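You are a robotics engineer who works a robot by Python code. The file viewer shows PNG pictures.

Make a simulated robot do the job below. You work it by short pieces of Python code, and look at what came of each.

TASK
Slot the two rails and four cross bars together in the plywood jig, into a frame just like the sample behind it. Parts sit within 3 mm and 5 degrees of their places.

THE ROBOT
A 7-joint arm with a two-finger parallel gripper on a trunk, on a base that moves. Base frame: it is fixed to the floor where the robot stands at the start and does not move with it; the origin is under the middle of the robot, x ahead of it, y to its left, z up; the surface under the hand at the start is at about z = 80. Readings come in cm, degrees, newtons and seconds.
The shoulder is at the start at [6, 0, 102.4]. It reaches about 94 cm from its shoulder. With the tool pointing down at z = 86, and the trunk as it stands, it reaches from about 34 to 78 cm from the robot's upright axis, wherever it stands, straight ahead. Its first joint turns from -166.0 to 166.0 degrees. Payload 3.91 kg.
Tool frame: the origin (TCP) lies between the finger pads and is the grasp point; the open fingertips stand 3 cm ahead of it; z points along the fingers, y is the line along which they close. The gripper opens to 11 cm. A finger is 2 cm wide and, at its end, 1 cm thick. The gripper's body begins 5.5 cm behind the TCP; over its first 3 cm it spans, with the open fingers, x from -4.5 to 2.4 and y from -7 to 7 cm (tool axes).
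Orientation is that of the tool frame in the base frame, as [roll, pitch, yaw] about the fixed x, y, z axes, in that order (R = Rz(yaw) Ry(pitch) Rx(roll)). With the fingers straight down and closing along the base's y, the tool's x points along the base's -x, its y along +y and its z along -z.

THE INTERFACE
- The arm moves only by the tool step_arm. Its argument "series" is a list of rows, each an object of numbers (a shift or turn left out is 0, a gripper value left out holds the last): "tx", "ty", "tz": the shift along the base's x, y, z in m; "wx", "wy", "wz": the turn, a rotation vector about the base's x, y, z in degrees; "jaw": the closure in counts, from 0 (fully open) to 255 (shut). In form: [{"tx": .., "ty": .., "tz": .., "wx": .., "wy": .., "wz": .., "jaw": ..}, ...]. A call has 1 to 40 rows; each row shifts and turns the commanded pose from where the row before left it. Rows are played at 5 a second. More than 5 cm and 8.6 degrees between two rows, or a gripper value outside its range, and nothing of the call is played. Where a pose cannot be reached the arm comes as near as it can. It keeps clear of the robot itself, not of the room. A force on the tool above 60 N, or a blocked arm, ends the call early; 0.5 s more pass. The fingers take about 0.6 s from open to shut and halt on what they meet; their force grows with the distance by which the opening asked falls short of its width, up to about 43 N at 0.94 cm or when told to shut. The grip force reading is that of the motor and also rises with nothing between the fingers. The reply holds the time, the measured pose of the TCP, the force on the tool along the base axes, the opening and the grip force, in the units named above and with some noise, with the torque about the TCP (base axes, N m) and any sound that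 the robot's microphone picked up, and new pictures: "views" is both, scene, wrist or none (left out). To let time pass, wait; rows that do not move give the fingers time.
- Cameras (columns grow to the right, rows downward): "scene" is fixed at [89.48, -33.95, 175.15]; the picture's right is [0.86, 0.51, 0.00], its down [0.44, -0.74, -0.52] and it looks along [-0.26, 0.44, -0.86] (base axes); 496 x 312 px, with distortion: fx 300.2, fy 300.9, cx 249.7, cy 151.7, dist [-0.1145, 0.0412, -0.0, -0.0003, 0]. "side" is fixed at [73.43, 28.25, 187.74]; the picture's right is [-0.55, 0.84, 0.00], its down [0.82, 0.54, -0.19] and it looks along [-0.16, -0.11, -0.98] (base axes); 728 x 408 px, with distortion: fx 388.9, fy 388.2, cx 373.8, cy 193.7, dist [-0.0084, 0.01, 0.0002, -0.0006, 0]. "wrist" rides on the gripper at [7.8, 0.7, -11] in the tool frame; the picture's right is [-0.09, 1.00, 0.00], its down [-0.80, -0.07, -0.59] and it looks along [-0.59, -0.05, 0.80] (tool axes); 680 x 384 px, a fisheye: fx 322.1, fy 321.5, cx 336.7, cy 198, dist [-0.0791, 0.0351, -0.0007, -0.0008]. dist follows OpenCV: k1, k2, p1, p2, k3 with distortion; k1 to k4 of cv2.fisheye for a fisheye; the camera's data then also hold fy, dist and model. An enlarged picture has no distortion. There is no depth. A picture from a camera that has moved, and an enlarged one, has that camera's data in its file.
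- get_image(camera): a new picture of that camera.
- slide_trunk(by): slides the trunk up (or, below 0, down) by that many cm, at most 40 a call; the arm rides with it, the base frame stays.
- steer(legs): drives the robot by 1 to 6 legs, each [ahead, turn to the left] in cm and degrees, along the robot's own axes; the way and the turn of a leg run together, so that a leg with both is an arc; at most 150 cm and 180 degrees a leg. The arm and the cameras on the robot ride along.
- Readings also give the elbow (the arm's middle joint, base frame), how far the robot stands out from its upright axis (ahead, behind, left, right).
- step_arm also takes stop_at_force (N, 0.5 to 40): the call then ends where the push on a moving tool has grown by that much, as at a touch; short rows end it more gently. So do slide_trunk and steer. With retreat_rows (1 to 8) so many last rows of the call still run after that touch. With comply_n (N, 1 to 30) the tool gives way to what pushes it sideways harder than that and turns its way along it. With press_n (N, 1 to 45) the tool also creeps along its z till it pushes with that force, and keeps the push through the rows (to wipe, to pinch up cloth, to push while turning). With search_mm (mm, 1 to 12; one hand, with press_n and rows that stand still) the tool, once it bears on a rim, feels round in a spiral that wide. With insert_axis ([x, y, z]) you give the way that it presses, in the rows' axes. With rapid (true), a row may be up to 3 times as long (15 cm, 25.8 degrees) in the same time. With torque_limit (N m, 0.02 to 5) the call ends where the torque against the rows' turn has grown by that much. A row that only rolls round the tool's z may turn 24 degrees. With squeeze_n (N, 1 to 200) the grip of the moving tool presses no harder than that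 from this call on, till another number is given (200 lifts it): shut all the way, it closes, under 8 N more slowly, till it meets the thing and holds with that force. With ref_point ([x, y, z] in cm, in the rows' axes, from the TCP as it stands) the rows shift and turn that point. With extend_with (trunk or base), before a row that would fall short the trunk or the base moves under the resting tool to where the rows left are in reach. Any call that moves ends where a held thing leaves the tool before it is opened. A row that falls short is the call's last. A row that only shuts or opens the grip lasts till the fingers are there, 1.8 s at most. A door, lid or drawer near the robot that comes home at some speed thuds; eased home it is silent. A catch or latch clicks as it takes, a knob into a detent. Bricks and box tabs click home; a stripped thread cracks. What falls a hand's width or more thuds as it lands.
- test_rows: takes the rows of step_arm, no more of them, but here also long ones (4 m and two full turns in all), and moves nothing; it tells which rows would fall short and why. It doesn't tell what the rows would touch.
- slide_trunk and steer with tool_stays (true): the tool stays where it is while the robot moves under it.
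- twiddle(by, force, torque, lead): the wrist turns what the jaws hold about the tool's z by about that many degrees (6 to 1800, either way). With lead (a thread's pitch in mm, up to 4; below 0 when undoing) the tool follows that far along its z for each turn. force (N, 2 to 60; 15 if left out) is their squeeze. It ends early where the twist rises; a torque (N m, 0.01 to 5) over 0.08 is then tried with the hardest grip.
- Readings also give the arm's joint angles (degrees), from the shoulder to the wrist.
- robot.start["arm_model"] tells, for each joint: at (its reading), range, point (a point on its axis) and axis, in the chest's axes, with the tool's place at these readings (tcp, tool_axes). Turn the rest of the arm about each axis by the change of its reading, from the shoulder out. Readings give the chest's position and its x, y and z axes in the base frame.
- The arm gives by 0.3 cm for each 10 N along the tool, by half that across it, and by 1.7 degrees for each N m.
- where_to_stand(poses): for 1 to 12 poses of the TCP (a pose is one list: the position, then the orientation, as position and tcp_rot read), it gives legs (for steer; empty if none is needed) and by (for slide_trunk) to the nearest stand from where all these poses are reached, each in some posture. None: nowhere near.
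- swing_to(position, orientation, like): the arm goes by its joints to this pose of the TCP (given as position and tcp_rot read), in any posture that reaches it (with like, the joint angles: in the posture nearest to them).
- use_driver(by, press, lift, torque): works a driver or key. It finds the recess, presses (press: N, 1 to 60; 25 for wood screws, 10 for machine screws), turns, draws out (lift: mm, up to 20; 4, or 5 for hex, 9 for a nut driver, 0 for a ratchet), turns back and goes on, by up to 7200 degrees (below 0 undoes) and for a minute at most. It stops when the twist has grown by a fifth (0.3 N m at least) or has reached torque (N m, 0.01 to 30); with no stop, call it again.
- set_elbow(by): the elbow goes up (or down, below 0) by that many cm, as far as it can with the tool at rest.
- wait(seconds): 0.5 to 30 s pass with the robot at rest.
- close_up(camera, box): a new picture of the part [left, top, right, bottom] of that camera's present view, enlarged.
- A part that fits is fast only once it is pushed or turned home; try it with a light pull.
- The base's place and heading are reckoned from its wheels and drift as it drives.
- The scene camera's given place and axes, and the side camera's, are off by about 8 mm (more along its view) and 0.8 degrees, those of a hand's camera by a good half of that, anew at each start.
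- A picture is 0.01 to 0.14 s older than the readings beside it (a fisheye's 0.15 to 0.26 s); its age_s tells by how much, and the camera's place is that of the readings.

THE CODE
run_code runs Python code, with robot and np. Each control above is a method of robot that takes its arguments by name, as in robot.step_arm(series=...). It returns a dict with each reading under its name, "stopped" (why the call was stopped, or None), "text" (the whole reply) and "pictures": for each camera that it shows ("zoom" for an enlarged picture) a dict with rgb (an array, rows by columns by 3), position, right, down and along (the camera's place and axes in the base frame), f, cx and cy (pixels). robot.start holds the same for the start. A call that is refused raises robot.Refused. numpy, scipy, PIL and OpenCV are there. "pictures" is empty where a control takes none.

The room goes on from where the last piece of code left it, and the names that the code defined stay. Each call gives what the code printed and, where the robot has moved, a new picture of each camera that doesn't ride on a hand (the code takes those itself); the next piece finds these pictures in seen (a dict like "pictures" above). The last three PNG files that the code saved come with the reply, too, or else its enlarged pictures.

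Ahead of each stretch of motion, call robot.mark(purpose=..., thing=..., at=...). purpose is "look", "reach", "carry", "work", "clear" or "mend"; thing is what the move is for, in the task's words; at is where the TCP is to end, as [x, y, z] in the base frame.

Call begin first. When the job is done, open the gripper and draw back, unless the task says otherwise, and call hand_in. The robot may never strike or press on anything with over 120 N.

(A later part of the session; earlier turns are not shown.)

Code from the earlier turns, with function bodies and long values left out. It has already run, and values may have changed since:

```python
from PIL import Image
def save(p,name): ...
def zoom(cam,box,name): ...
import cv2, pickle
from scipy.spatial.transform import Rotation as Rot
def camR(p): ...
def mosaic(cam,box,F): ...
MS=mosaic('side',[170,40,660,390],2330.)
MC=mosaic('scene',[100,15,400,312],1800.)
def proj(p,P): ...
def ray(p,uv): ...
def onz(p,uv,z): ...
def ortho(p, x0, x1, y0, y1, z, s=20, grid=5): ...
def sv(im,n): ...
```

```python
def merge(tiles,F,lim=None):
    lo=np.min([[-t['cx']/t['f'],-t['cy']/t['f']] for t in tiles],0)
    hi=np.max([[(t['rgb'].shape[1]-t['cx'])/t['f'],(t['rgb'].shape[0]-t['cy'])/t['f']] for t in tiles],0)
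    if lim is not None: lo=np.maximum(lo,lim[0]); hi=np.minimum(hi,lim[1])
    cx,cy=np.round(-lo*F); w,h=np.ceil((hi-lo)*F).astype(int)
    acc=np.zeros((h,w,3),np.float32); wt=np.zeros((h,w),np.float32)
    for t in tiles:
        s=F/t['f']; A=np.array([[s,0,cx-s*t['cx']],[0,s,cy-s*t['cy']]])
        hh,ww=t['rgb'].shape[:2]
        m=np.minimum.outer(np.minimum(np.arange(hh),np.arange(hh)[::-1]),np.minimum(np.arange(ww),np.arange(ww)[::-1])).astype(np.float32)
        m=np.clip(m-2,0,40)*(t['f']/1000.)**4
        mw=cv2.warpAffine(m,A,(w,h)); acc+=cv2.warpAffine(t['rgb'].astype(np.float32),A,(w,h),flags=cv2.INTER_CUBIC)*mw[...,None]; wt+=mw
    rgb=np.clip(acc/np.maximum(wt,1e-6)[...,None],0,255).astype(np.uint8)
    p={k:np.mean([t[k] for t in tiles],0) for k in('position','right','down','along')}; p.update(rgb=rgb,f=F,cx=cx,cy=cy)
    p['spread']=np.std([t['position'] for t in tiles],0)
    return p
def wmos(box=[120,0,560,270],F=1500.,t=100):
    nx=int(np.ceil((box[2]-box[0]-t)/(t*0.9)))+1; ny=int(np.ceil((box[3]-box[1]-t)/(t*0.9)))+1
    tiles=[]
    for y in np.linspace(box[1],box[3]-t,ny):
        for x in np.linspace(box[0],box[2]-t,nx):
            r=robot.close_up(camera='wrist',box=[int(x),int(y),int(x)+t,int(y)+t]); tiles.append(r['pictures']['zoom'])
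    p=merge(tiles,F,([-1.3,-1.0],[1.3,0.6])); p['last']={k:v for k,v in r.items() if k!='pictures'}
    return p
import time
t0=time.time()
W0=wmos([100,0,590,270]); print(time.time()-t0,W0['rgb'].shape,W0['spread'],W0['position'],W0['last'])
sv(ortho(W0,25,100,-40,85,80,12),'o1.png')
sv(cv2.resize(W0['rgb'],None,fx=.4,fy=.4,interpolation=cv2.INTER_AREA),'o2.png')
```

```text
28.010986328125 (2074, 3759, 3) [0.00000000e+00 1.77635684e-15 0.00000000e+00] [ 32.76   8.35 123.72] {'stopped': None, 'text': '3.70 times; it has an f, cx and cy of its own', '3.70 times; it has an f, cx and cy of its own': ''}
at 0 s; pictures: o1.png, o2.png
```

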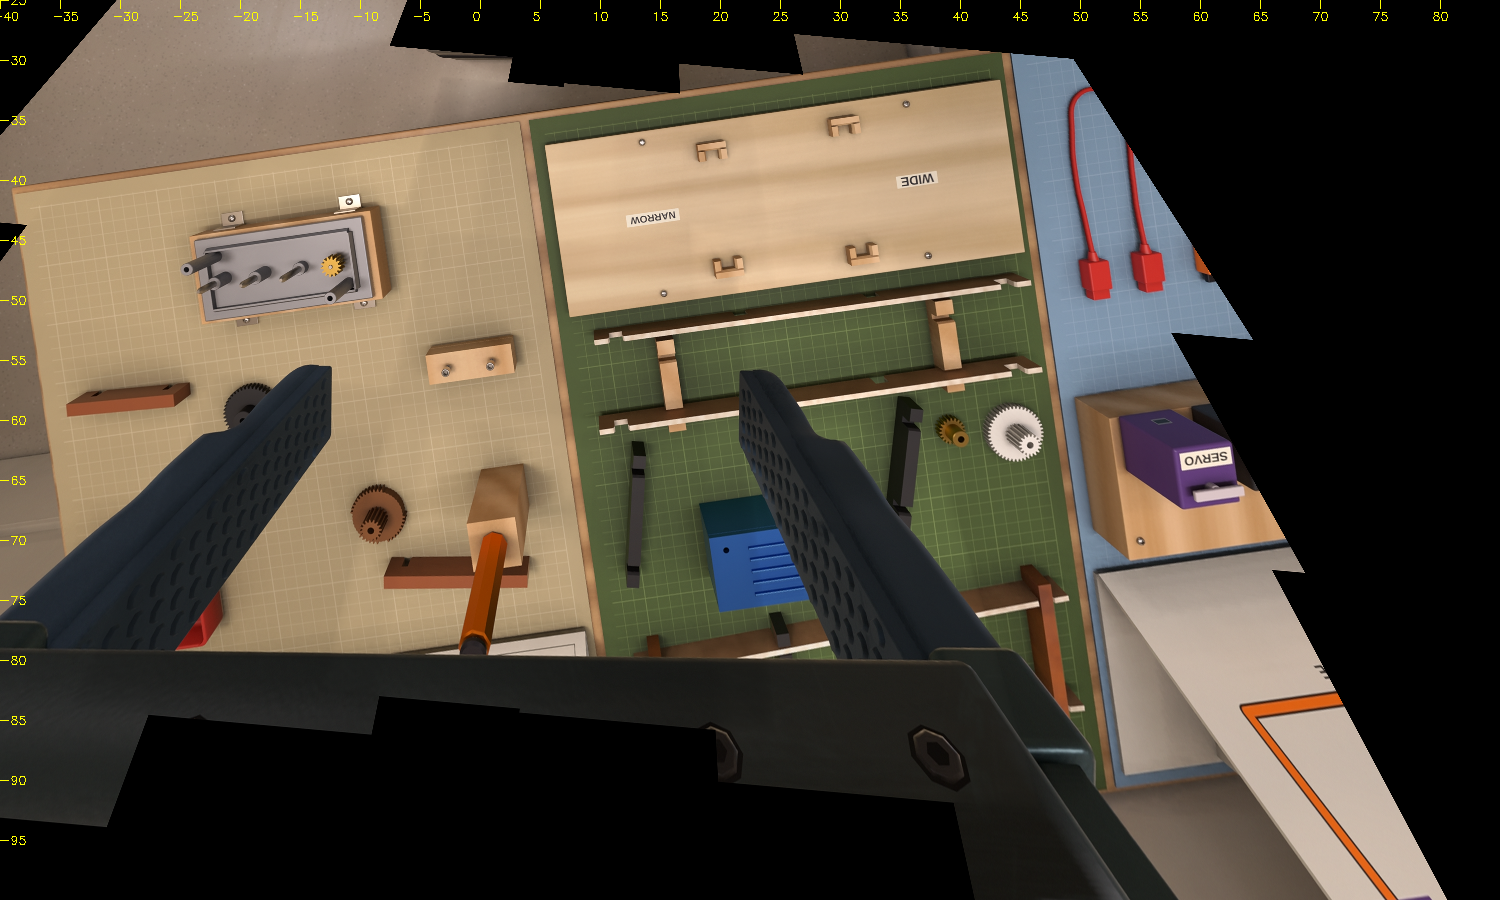

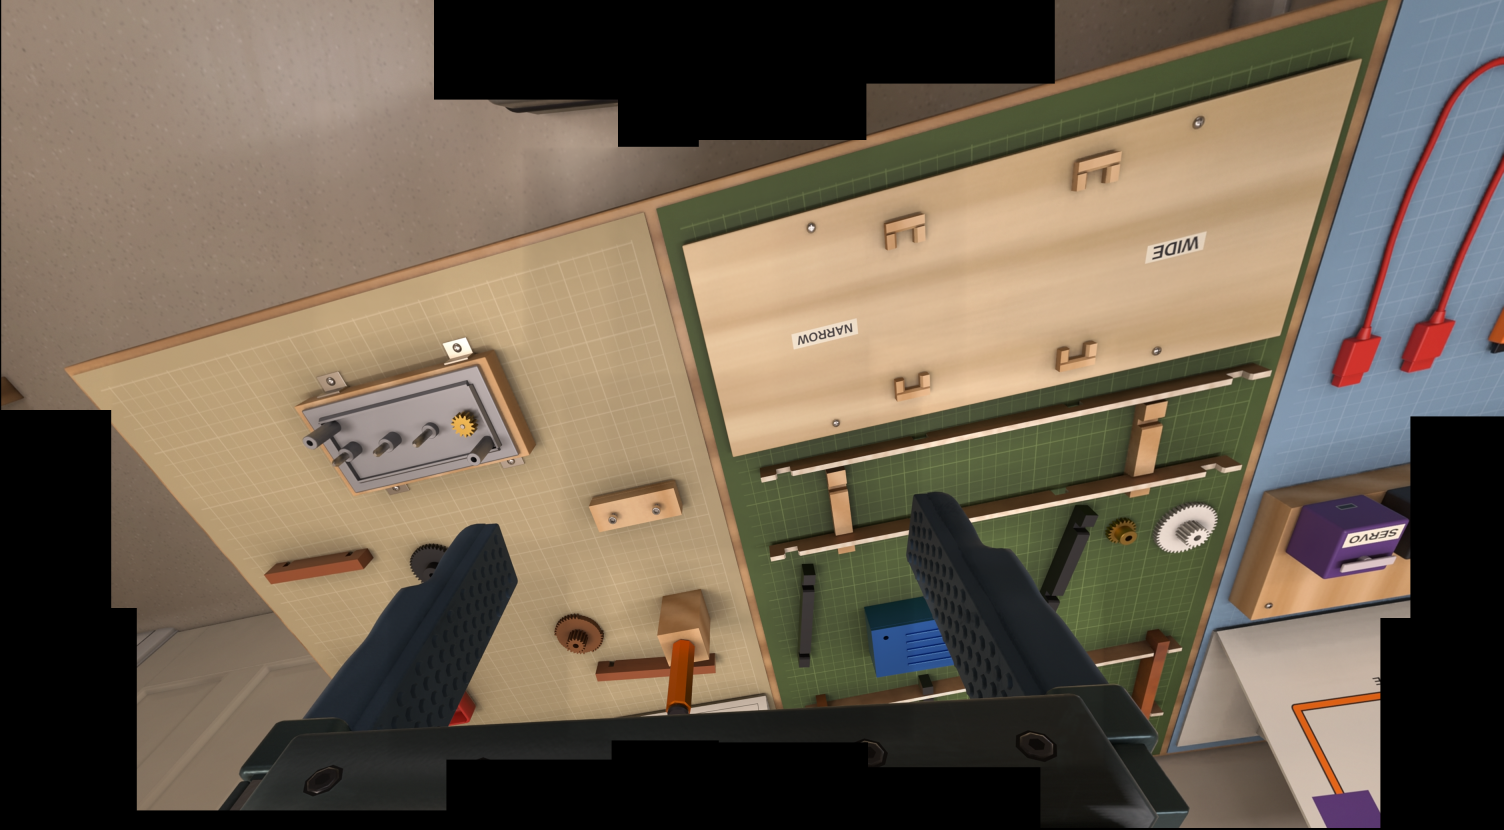

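```python
from scipy.optimize import least_squares
from scipy import ndimage as ndi
for p in (MS,MC,W0):
    p['R0']=camR(p); p['pos0']=np.array(p['position'],float); p['R']=p['R0'].copy()
MS['position']=MS['pos0']+[1.85,0.55,0]; MC['position']=MC['pos0']+[0.0,-0.2,0]
def matmask(im):
    f=cv2.GaussianBlur(im.astype(np.float32),(0,0),1.5)+1; r,g,b=f[...,0],f[...,1],f[...,2]
    green=(g>r*1.03)&(g>b*1.25)&(g>45)
    tan=(r/g>1.06)&(r/g<1.19)&(g/b>1.2)&(g/b<1.48)&(g>95)&(g<190)
    return green,tan
def hp(im,s):
    g=np.log(im.astype(np.float32).mean(2)+10)
    return cv2.GaussianBlur(g,(0,0),0.045*s)-cv2.GaussianBlur(g,(0,0),0.16*s)
def subpix(c):
    i,j=np.unravel_index(np.argmax(c),c.shape)
    if i==0 or j==0 or i==c.shape[0]-1 or j==c.shape[1]-1: return None
    di=0.5*(c[i-1,j]-c[i+1,j])/(c[i-1,j]-2*c[i,j]+c[i+1,j]); dj=0.5*(c[i,j-1]-c[i,j+1])/(c[i,j-1]-2*c[i,j]+c[i,j+1])
    return i+di,j+dj,c[i,j]
def matchplane(A,B,reg=(28,96,-38,52),z=80,s=25,half=1.1,srch=0.45,step=1.5,th=0.55):
    a=ortho(A,*reg,z,s,0); b=ortho(B,*reg,z,s,0)
    Y,X=np.meshgrid(reg[2]+np.arange(a.shape[1])/s,reg[0]+np.arange(a.shape[0])/s)
    left=Y<3.0+(X-35)*0.144
    ga,ta=matmask(a); gb,tb=matmask(b)
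    m=np.where(left,ta&tb,ga&gb); m=ndi.binary_erosion(ndi.binary_closing(m,iterations=2),iterations=int(0.3*s))
    ha,hb=hp(a,s),hp(b,s); h=int(half*s); r=int(srch*s); out=[]
    for i in range(h+r,a.shape[0]-h-r,int(step*s)):
        for j in range(h+r,a.shape[1]-h-r,int(step*s)):
            if m[i-h:i+h+1,j-h:j+h+1].mean()<0.995: continue
            c=cv2.matchTemplate(hb[i-h-r:i+h+r+1,j-h-r:j+h+r+1],ha[i-h:i+h+1,j-h:j+h+1],cv2.TM_CCOEFF_NORMED)
            q=subpix(c)
            if q is None or q[2]<th: continue
            out.append([X[i,j],Y[i,j],X[i,j]+(q[0]-r)/s,Y[i,j]+(q[1]-r)/s,q[2]])
    o=np.array(out); zz=np.full((len(o),1),z)
    return proj(A,np.hstack([o[:,:2],zz])),proj(B,np.hstack([o[:,2:4],zz])),o
import matplotlib; matplotlib.use('Agg')
```

```text
Traceback (most recent call last):
  File "code9", line 36, in <module>
    import matplotlib; matplotlib.use('Agg')
    ^^^^^^^^^^^^^^^^^
ModuleNotFoundError: No module named 'matplotlib'
at 0 s; pictures: none, as the robot has not moved
```

```python
def quiv(A,o,name,k=3,reg=(28,96,-38,52)):
    im=ortho(A,*reg,80,12)
    for q in o:
        a=(int((q[1]-reg[2])*12),int((q[0]-reg[0])*12)); b=(int(a[0]+(q[3]-q[1])*12*k),int(a[1]+(q[2]-q[0])*12*k))
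        cv2.circle(im,a,2,(0,0,255),-1); cv2.line(im,a,b,(255,0,0),1)
    sv(im,name)
m1=matchplane(MS,MC); m2=matchplane(MS,W0)
print(len(m1[2]),len(m2[2]))
quiv(MS,m1[2],'o1.png'); quiv(MS,m2[2],'o2.png')
```

```text
571 238
at 0 s; pictures: o1.png, o2.png
```

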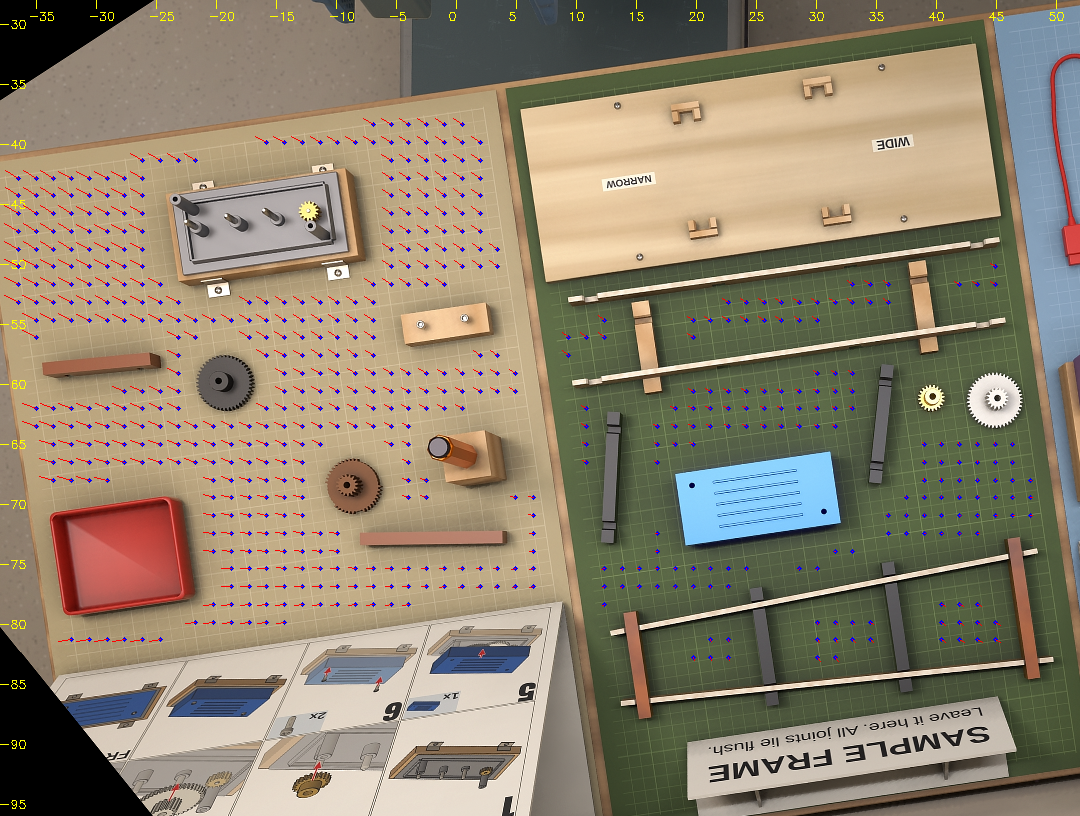

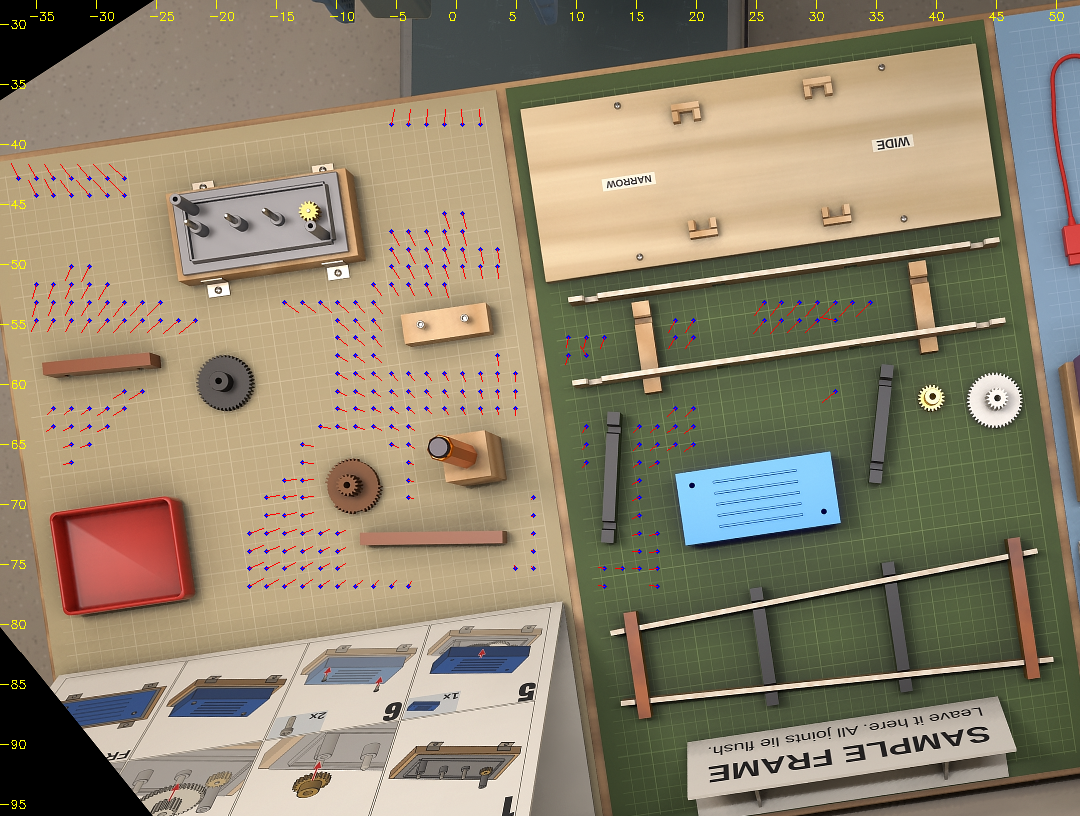

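```python
def setpose(p,x):
    p['position']=p['pos0']+x[:3]; p['R']=Rot.from_rotvec(np.radians(x[3:6])).as_matrix()@p['R0']
x=np.zeros(18); x[:3]=MS['position']-MS['pos0']; x[6:9]=MC['position']-MC['pos0']
def solve(x,ms):
    def f(x):
        setpose(MS,x[:6]); setpose(MC,x[6:12]); setpose(W0,x[12:18])
        r=[((onz(A,a,80)-onz(B,b,80))[:,:2]/0.03).ravel() for A,B,a,b in ms]
        r=[np.sign(q)*np.sqrt(np.log1p(q**2)) for q in r]
        r+=[x[:12]/np.tile([.6,.6,1,.5,.5,.5],2), x[12:]/[.35,.35,.6,.35,.35,.35]]
        return np.concatenate(r)
    s=least_squares(f,x); f(s.x)
    for A,B,a,b in ms:
        e=np.linalg.norm((onz(A,a,80)-onz(B,b,80)),axis=1); print(len(e),np.percentile(e,[50,90,99]).round(3),end=' | ')
    print(); return s.x
o=m2[2]; k=(o[:,0]>46)&(o[:,1]>-18)&(o[:,1]<30)
def solve0(x,ms):
    def f(x):
        setpose(MS,x[:6]); setpose(MC,x[6:12]); setpose(W0,x[12:18])
        r=[((onz(A,a,80)-onz(B,b,80))[:,:2]/0.1).ravel() for A,B,a,b in ms]
        r+=[x[:12]/np.tile([.6,.6,1,.5,.5,.5],2), x[12:]/[.35,.35,.6,.35,.35,.35]]
        return np.concatenate(r)
    s=least_squares(f,x,loss='soft_l1'); f(s.x); return s.x
x=solve0(x,[(MS,MC,m1[0],m1[1]),(MS,W0,m2[0][k],m2[1][k])])
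for it in range(3):
    m1=matchplane(MS,MC,srch=0.3); m2=matchplane(MS,W0,srch=0.3)
    x=solve(x,[(MS,MC,m1[0],m1[1]),(MS,W0,m2[0],m2[1])]); print(x.round(2).reshape(3,6))
X0=x.copy()
a=ortho(MS,28,96,-38,52,80,16); b=ortho(W0,28,96,-38,52,80,16); c=ortho(MC,28,96,-38,52,80,16)
sv((a//2+b//2),'o1.png'); sv((a//2+c//2),'o2.png'); quiv(MS,m2[2],'o3.png',k=30)
```

```text
548 [0.01  0.022 0.031] | 350 [0.011 0.019 0.028] | 
[[ 1.27 -0.31 -1.    0.36 -0.16  0.01]
 [ 0.33 -0.01 -2.49  0.49  0.58 -0.03]
 [-0.54  0.11  0.14 -0.14 -0.11  0.16]]
546 [0.01  0.022 0.031] | 347 [0.01  0.019 0.029] | 
[[ 1.28 -0.3  -1.    0.35 -0.16  0.01]
 [ 0.33 -0.01 -2.49  0.48  0.58 -0.03]
 [-0.55  0.11  0.14 -0.14 -0.11  0.16]]
545 [0.01  0.022 0.031] | 346 [0.01  0.019 0.029] | 
[[ 1.28 -0.3  -0.99  0.35 -0.16  0.01]
 [ 0.33 -0.01 -2.48  0.48  0.58 -0.03]
 [-0.55  0.11  0.14 -0.14 -0.11  0.16]]
at 0 s; pictures: o1.png, o2.png, o3.png
```

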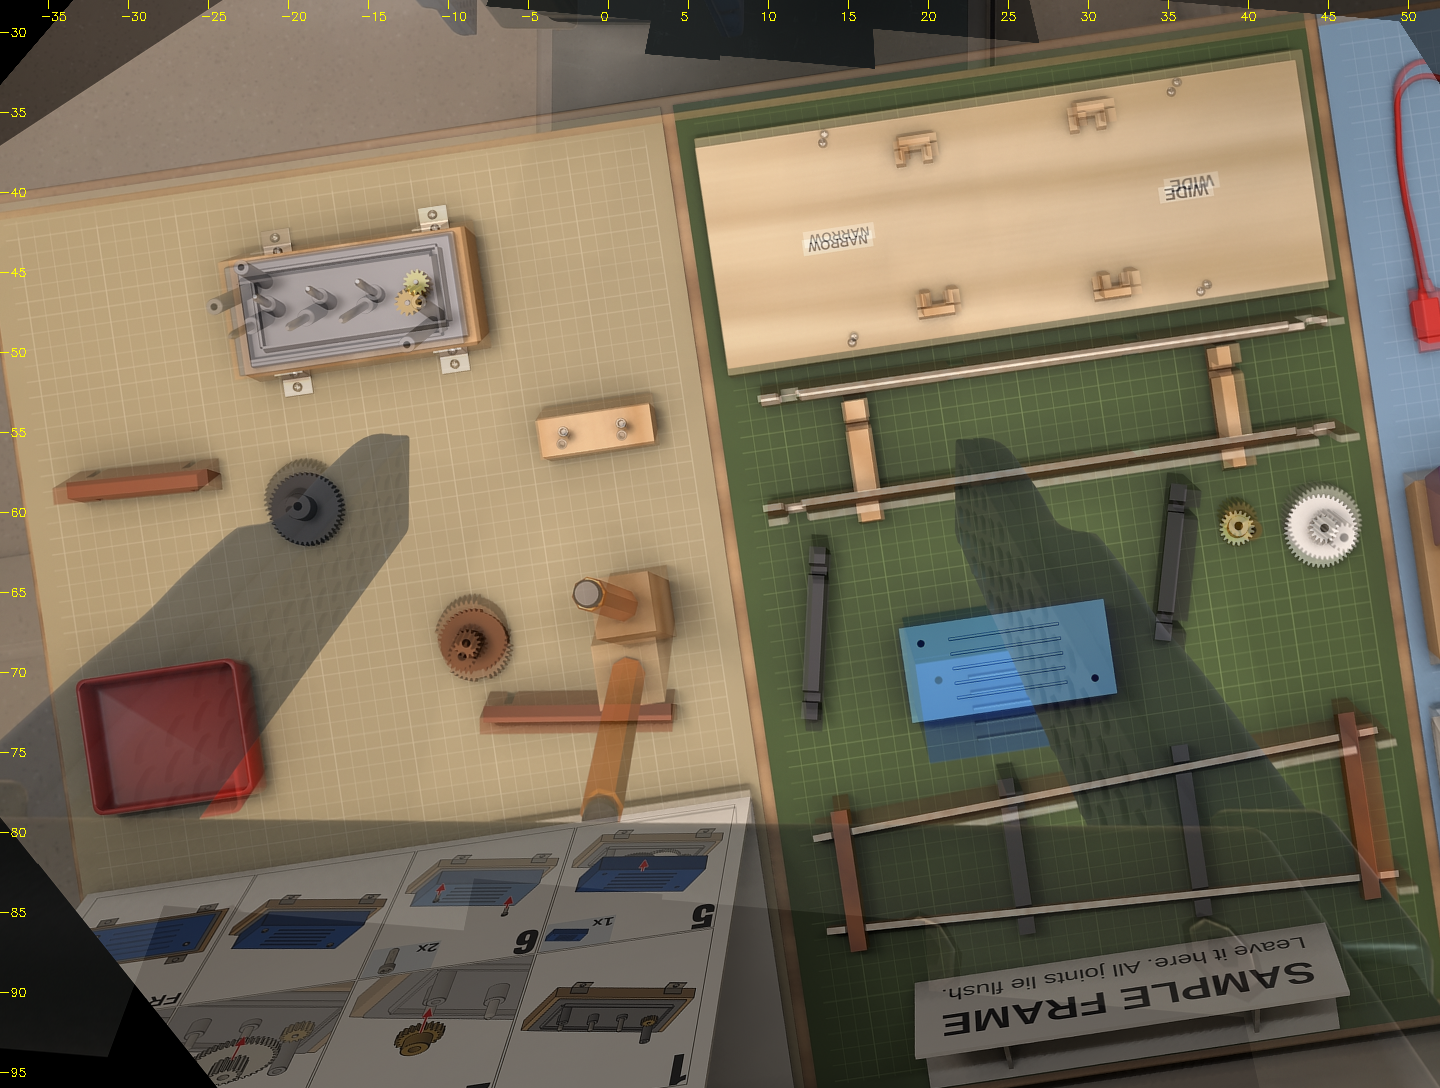

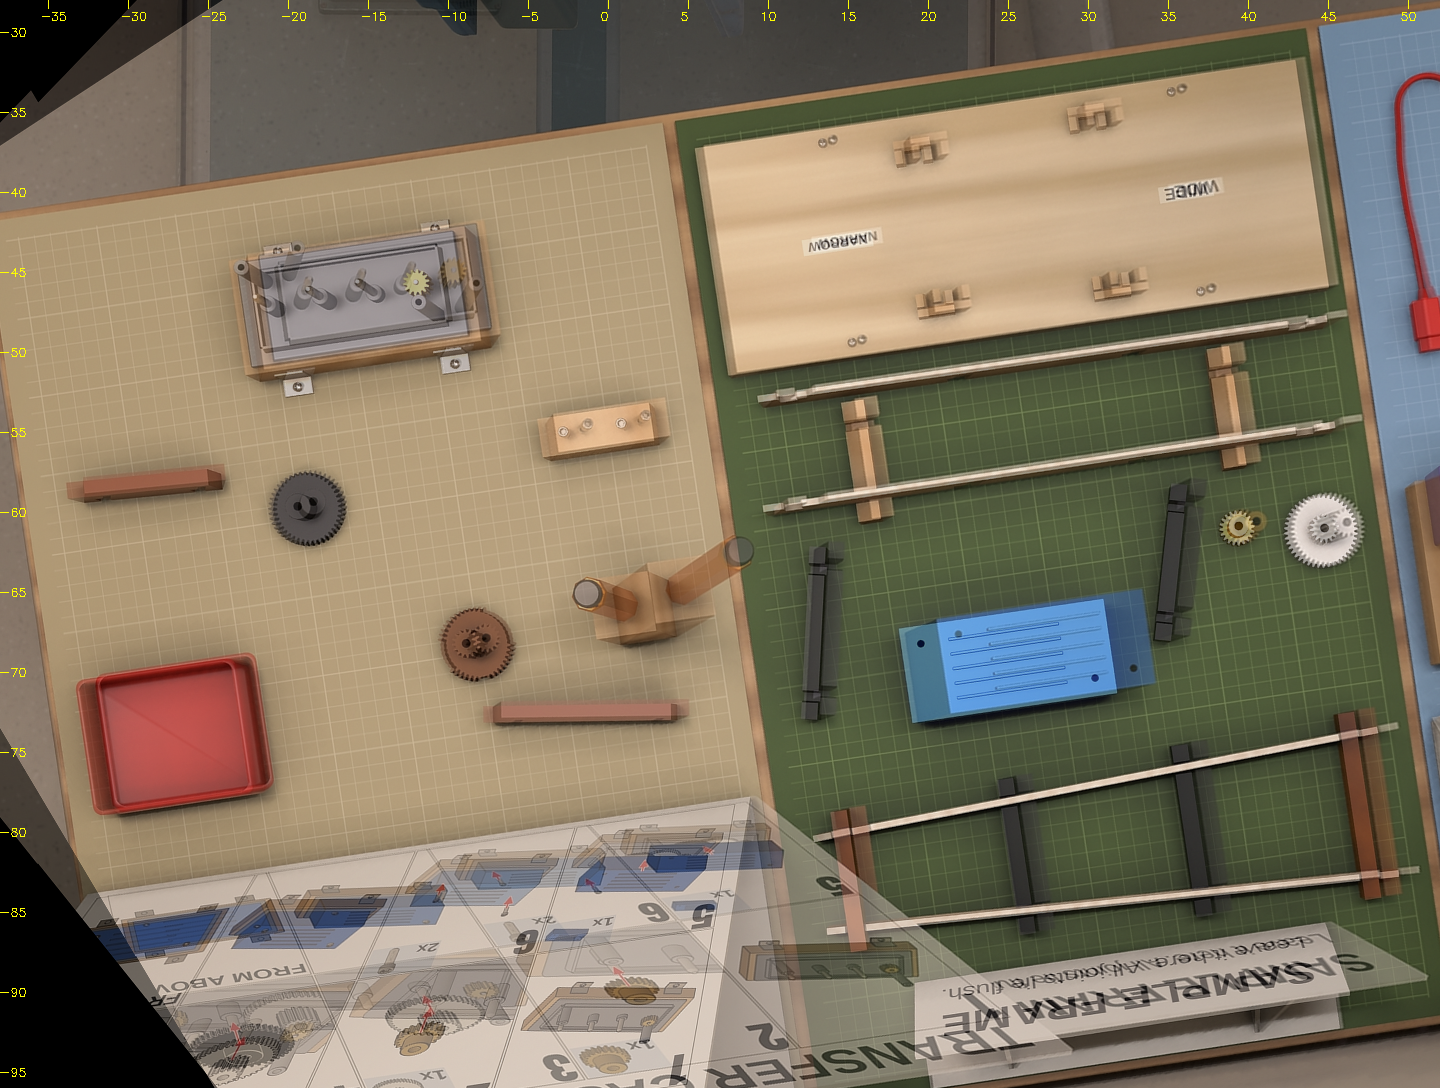

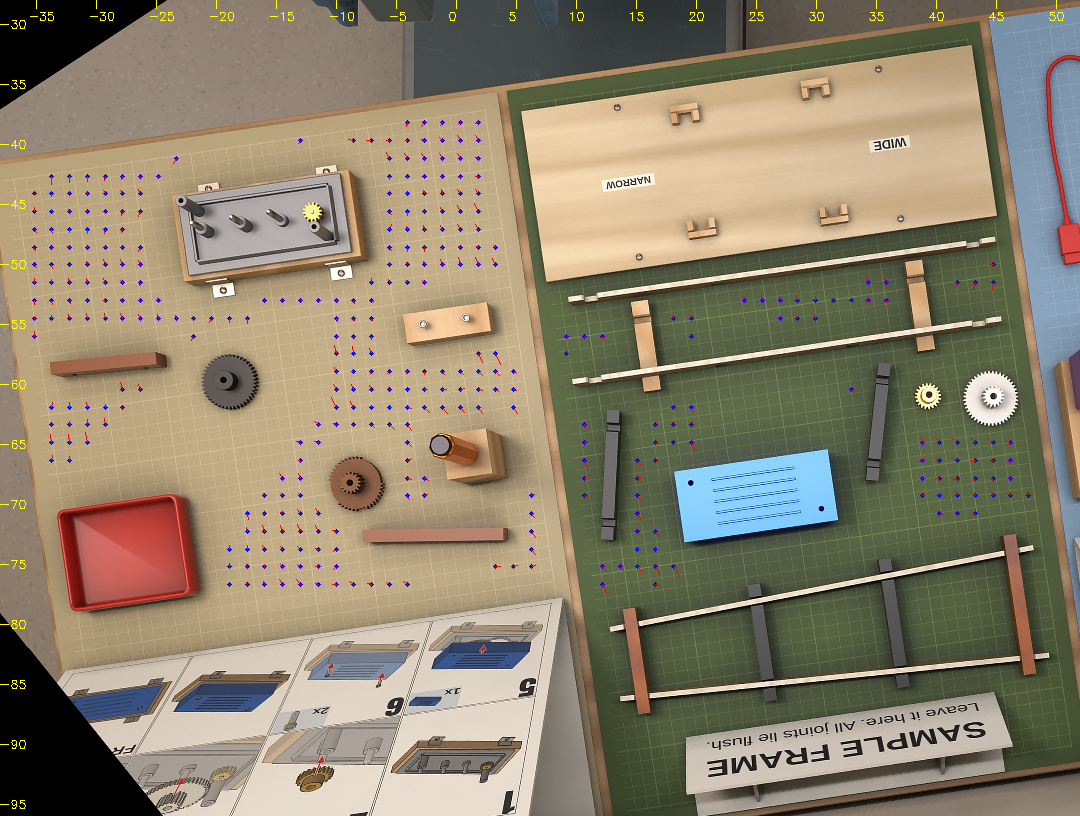

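```python
x[12:14]+=[0.99,0.14]; setpose(W0,x[12:])
for it in range(2):
    m1=matchplane(MS,MC,srch=0.3); m2=matchplane(MS,W0,srch=0.3)
    x=solve0(x,[(MS,MC,m1[0],m1[1]),(MS,W0,m2[0],m2[1])])
    x=solve(x,[(MS,MC,m1[0],m1[1]),(MS,W0,m2[0],m2[1])]); print(x.round(2).reshape(3,6))
a=ortho(MS,28,96,-38,52,80,16); b=ortho(W0,28,96,-38,52,80,16)
sv((a//2+b//2),'o1.png')
from scipy.optimize import minimize
def gridfit(p,reg,which,s=25):
    a=ortho(p,*reg,80,s,0); Y,X=np.meshgrid(reg[2]+np.arange(a.shape[1])/s,reg[0]+np.arange(a.shape[0])/s)
    m=matmask(a)[which]&((Y<3.0+(X-35)*0.144)==bool(which)); m=ndi.binary_erosion(ndi.binary_closing(m,iterations=2),iterations=15)
    h=hp(a,s)[m]; X=X[m];Y=Y[m]
    for ang in(8.2,98.2):
        f=lambda q:-abs(np.sum(h*np.exp(2j*np.pi*(X*np.cos(np.radians(q[0]))+Y*np.sin(np.radians(q[0])))/q[1])))
        best=min([(f([ang+d,pp]),ang+d,pp) for d in(-.6,0,.6) for pp in np.arange(0.96,1.04,0.005)])
        r=minimize(f,best[1:],method='Nelder-Mead',options=dict(initial_simplex=[best[1:],[best[1]+.1,best[2]],[best[1],best[2]+.002]])); print(which,r.x.round(4),r.fun)
gridfit(MS,(28,96,3,52),0); gridfit(MS,(36,84,-38,9),1)
```

```text
546 [0.01  0.022 0.031] | 382 [0.007 0.017 0.021] | 
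[[ 0.77 -0.27 -0.53  0.36 -0.15  0.06]
 [-0.06 -0.23 -2.08  0.48  0.58  0.02]
 [-0.24  0.17  0.33 -0.14 -0.11  0.21]]
550 [0.01  0.022 0.031] | 363 [0.006 0.017 0.021] | 
[[ 0.77 -0.27 -0.52  0.36 -0.15  0.06]
 [-0.06 -0.23 -2.07  0.48  0.58  0.02]
 [-0.24  0.17  0.33 -0.14 -0.11  0.21]]
0 [8.42   0.9941] -2108.52977389534
0 [98.423   0.9955] -2132.233126806984
1 [8.4122 0.9955] -1383.4378486898713
1 [98.4049  0.9955] -1359.398208288127
at 0 s; pictures: o1.png
```

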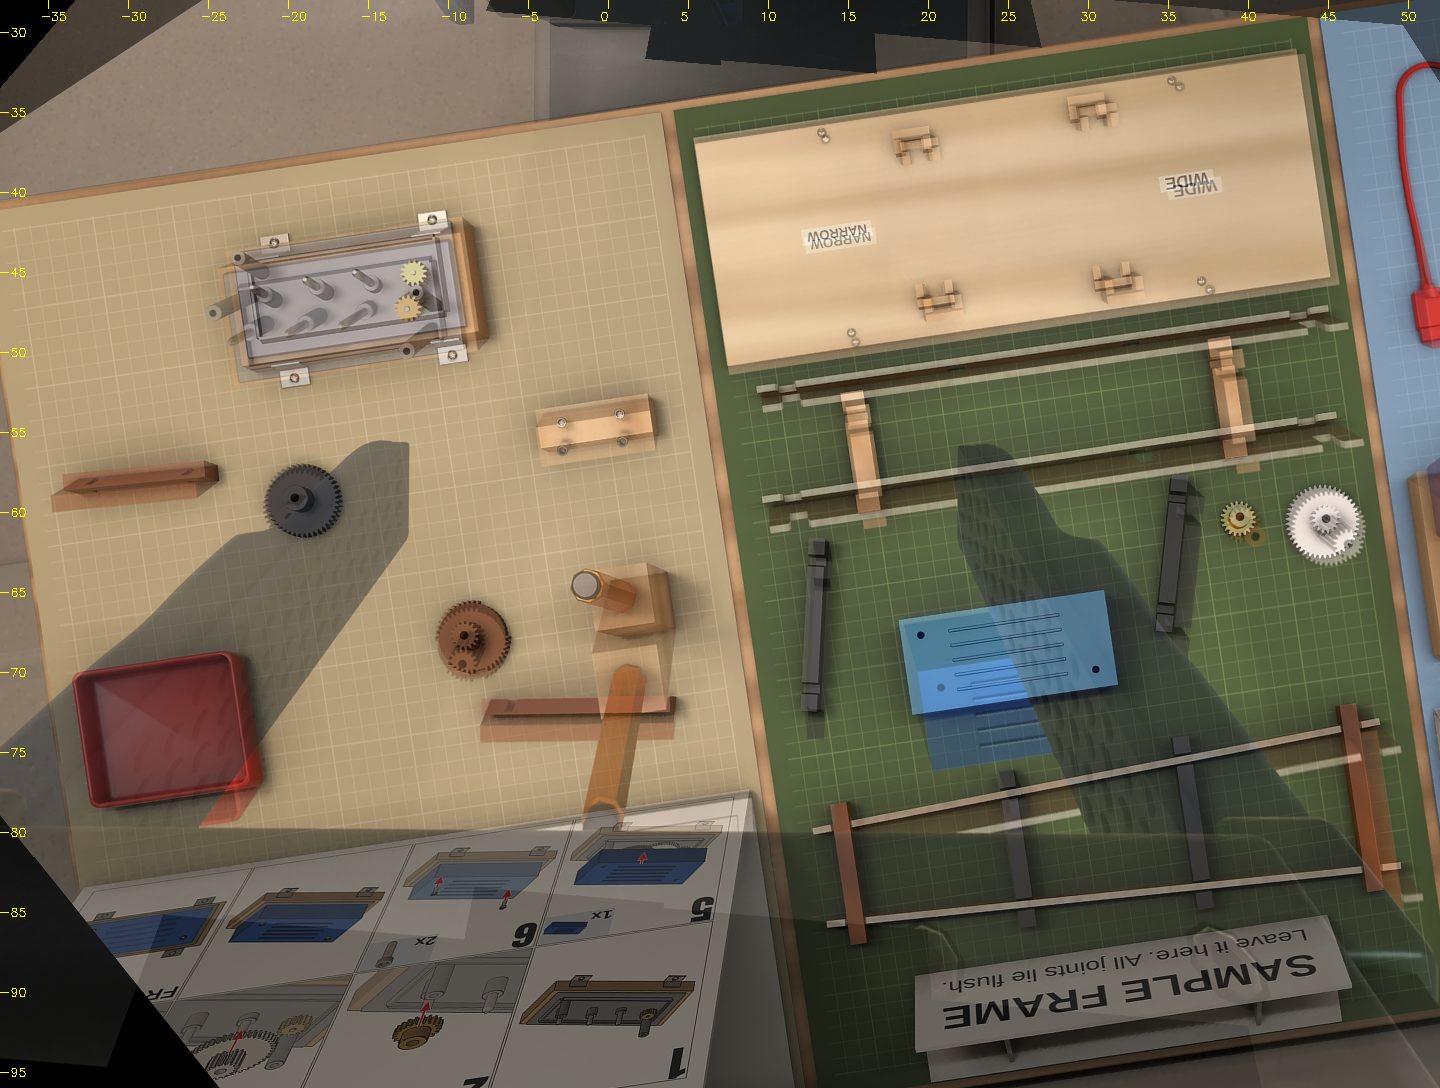

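```python
def crop(p,c,half,k=3,gain=1.0,pts=None,lines=None,ticks=True,gam=1.0):
    hx,hy=(half,half) if np.isscalar(half) else half
    u0,v0=int(c[0]-hx),int(c[1]-hy)
    A=np.array([[k,0,-k*u0],[0,k,-k*v0]],float)
    im=cv2.warpAffine(p['rgb'],A,(int(2*hx*k),int(2*hy*k)),flags=cv2.INTER_CUBIC)
    im=np.clip(255*(im/255.*gain)**gam,0,255).astype(np.uint8)
    T=lambda q:tuple(np.round((np.asarray(q)-[u0,v0])*k*16).astype(int).tolist())
    if lines is not None:
        for a,b in lines: cv2.line(im,T(a),T(b),(0,255,255),1,cv2.LINE_AA,4)
    if pts is not None:
        for q in pts: cv2.circle(im,T(q),40,(255,0,0),1,cv2.LINE_AA,4)
    if ticks:
        st=20 if k>=3 else (50 if k>=1 else 200)
        for u in range((u0//st+1)*st,u0+2*hx,st): cv2.line(im,(int((u-u0)*k),0),(int((u-u0)*k),6),(255,255,0)); cv2.putText(im,str(u),(int((u-u0)*k)-14,18),0,0.35,(255,255,0))
        for v in range((v0//st+1)*st,v0+2*hy,st): cv2.line(im,(0,int((v-v0)*k)),(6,int((v-v0)*k)),(255,255,0)); cv2.putText(im,str(v),(8,int((v-v0)*k)+4),0,0.35,(255,255,0))
    return im
sv(np.hstack([crop(W0,(1200,1480),(130,200),3,2.5),crop(W0,(2360,1410),(130,200),3,2.5)]),'o1.png')
```

```text
at 0 s; pictures: o1.png
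```

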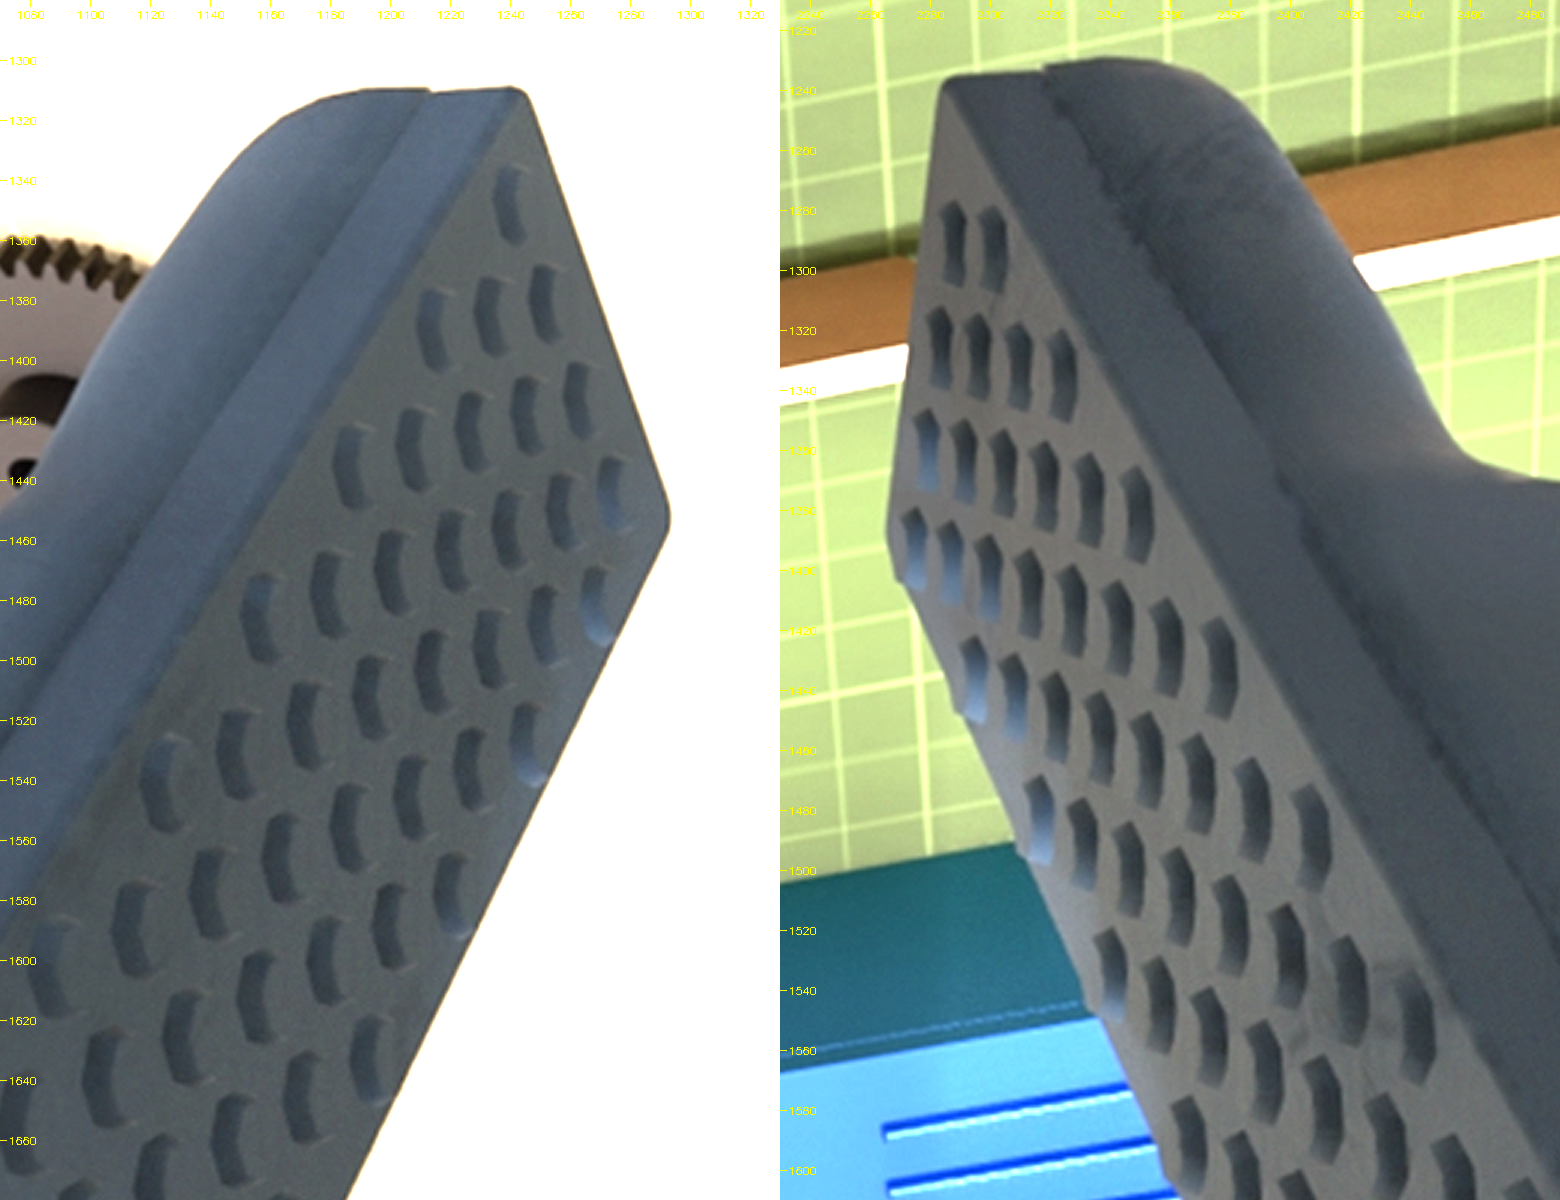

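```python
def Rtool(rpy): return Rot.from_euler('xyz',rpy,degrees=True).as_matrix()
T0=np.array(robot.start['position']); RT0=Rtool(robot.start['tcp_rot'])
uv=np.array([[1244.7,1309.3],[1294.7,1453.3],[2284.3,1235.3],[2264.7,1391.7]])
def f(q):
    p=dict(W0); p['position']=W0['pos0']+q[:3]; p['R']=Rot.from_euler('z',q[3],degrees=True).as_matrix()@W0['R']
    P=np.array([[q[4],-5.49,3],[-q[4],-5.49,3],[q[4],5.49,3],[-q[4],5.49,3]])@RT0.T+T0
    return (proj(p,P)-uv).ravel()
s=least_squares(f,[0,0,0,0,1]); print(s.x,s.fun)
print((W0['pos0']-T0)@RT0,(W0['pos0']+s.x[:3]-T0)@RT0)
```

```text
[-0.63853727  0.49997145  0.20084997  0.341883    0.95055761] [-0.12013563 -0.71735785  0.12075535  0.70792162 -0.39375409  0.66229313
  0.4300722  -0.65249019]
[  7.74   0.68 -10.88] [  8.37853727   1.17997145 -11.08084997]
at 0 s; pictures: none, as the robot has not moved
```

```python
HE_p=(W0['pos0']+s.x[:3]-T0)@RT0; Rz=lambda a:Rot.from_euler('z',a,degrees=True).as_matrix()
HE_R=RT0.T@Rz(s.x[3])@W0['R']
o_old=np.array([*W0['position'][:2],80]); o_new=np.array([*(W0['pos0']+s.x[:3])[:2],80])
for p in (MS,MC,W0):
    p['position']=o_new+Rz(s.x[3])@(p['position']-o_old)/0.9953; p['R']=Rz(s.x[3])@p['R']; print(p['position'],p['position']-p['pos0'])
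W0['tcp']=T0; W0['Rt']=RT0
def cropP(p,P,halfcm,out=500,**kw):
    P=np.asarray(P,float); d=((P-p['position'])@p['R'])[2]
    h=(halfcm,halfcm) if np.isscalar(halfcm) else halfcm
    hx=int(h[0]*p['f']/d); hy=int(round(hx*h[1]/h[0]))
    im=crop(p,proj(p,P),(hx,hy),out/(2*hx),**kw)
    return cv2.resize(im,(out,int(out*h[1]/h[0])))
sv(np.vstack([np.hstack([cropP(p,P,2.0) for p in (MS,MC,W0)]) for P in([46,21,81],[36.5,19.7,81])]),'o1.png')
sv(np.vstack([np.hstack([cropP(p,P,2.2,gam=.7) for p in (MS,MC,W0)]) for P in([52,11.5,81],[47.3,44,81])]),'o2.png')
sv(np.vstack([np.hstack([cropP(p,P,2.2,gam=.55) for p in (MS,MC,W0)]) for P in([63,13.8,81],[71,13.5,81])]),'o3.png')
```

```text
[ 73.88780337  28.65506952 187.72364884] [ 0.45780337  0.40506952 -0.01635116]
[ 89.54605787 -33.70698645 173.51626171] [ 0.06605787  0.24301355 -1.63373829]
[ 32.12146273   8.84997145 124.25751217] [-0.63853727  0.49997145  0.53751217]
at 0 s; pictures: o1.png, o2.png, o3.png
```

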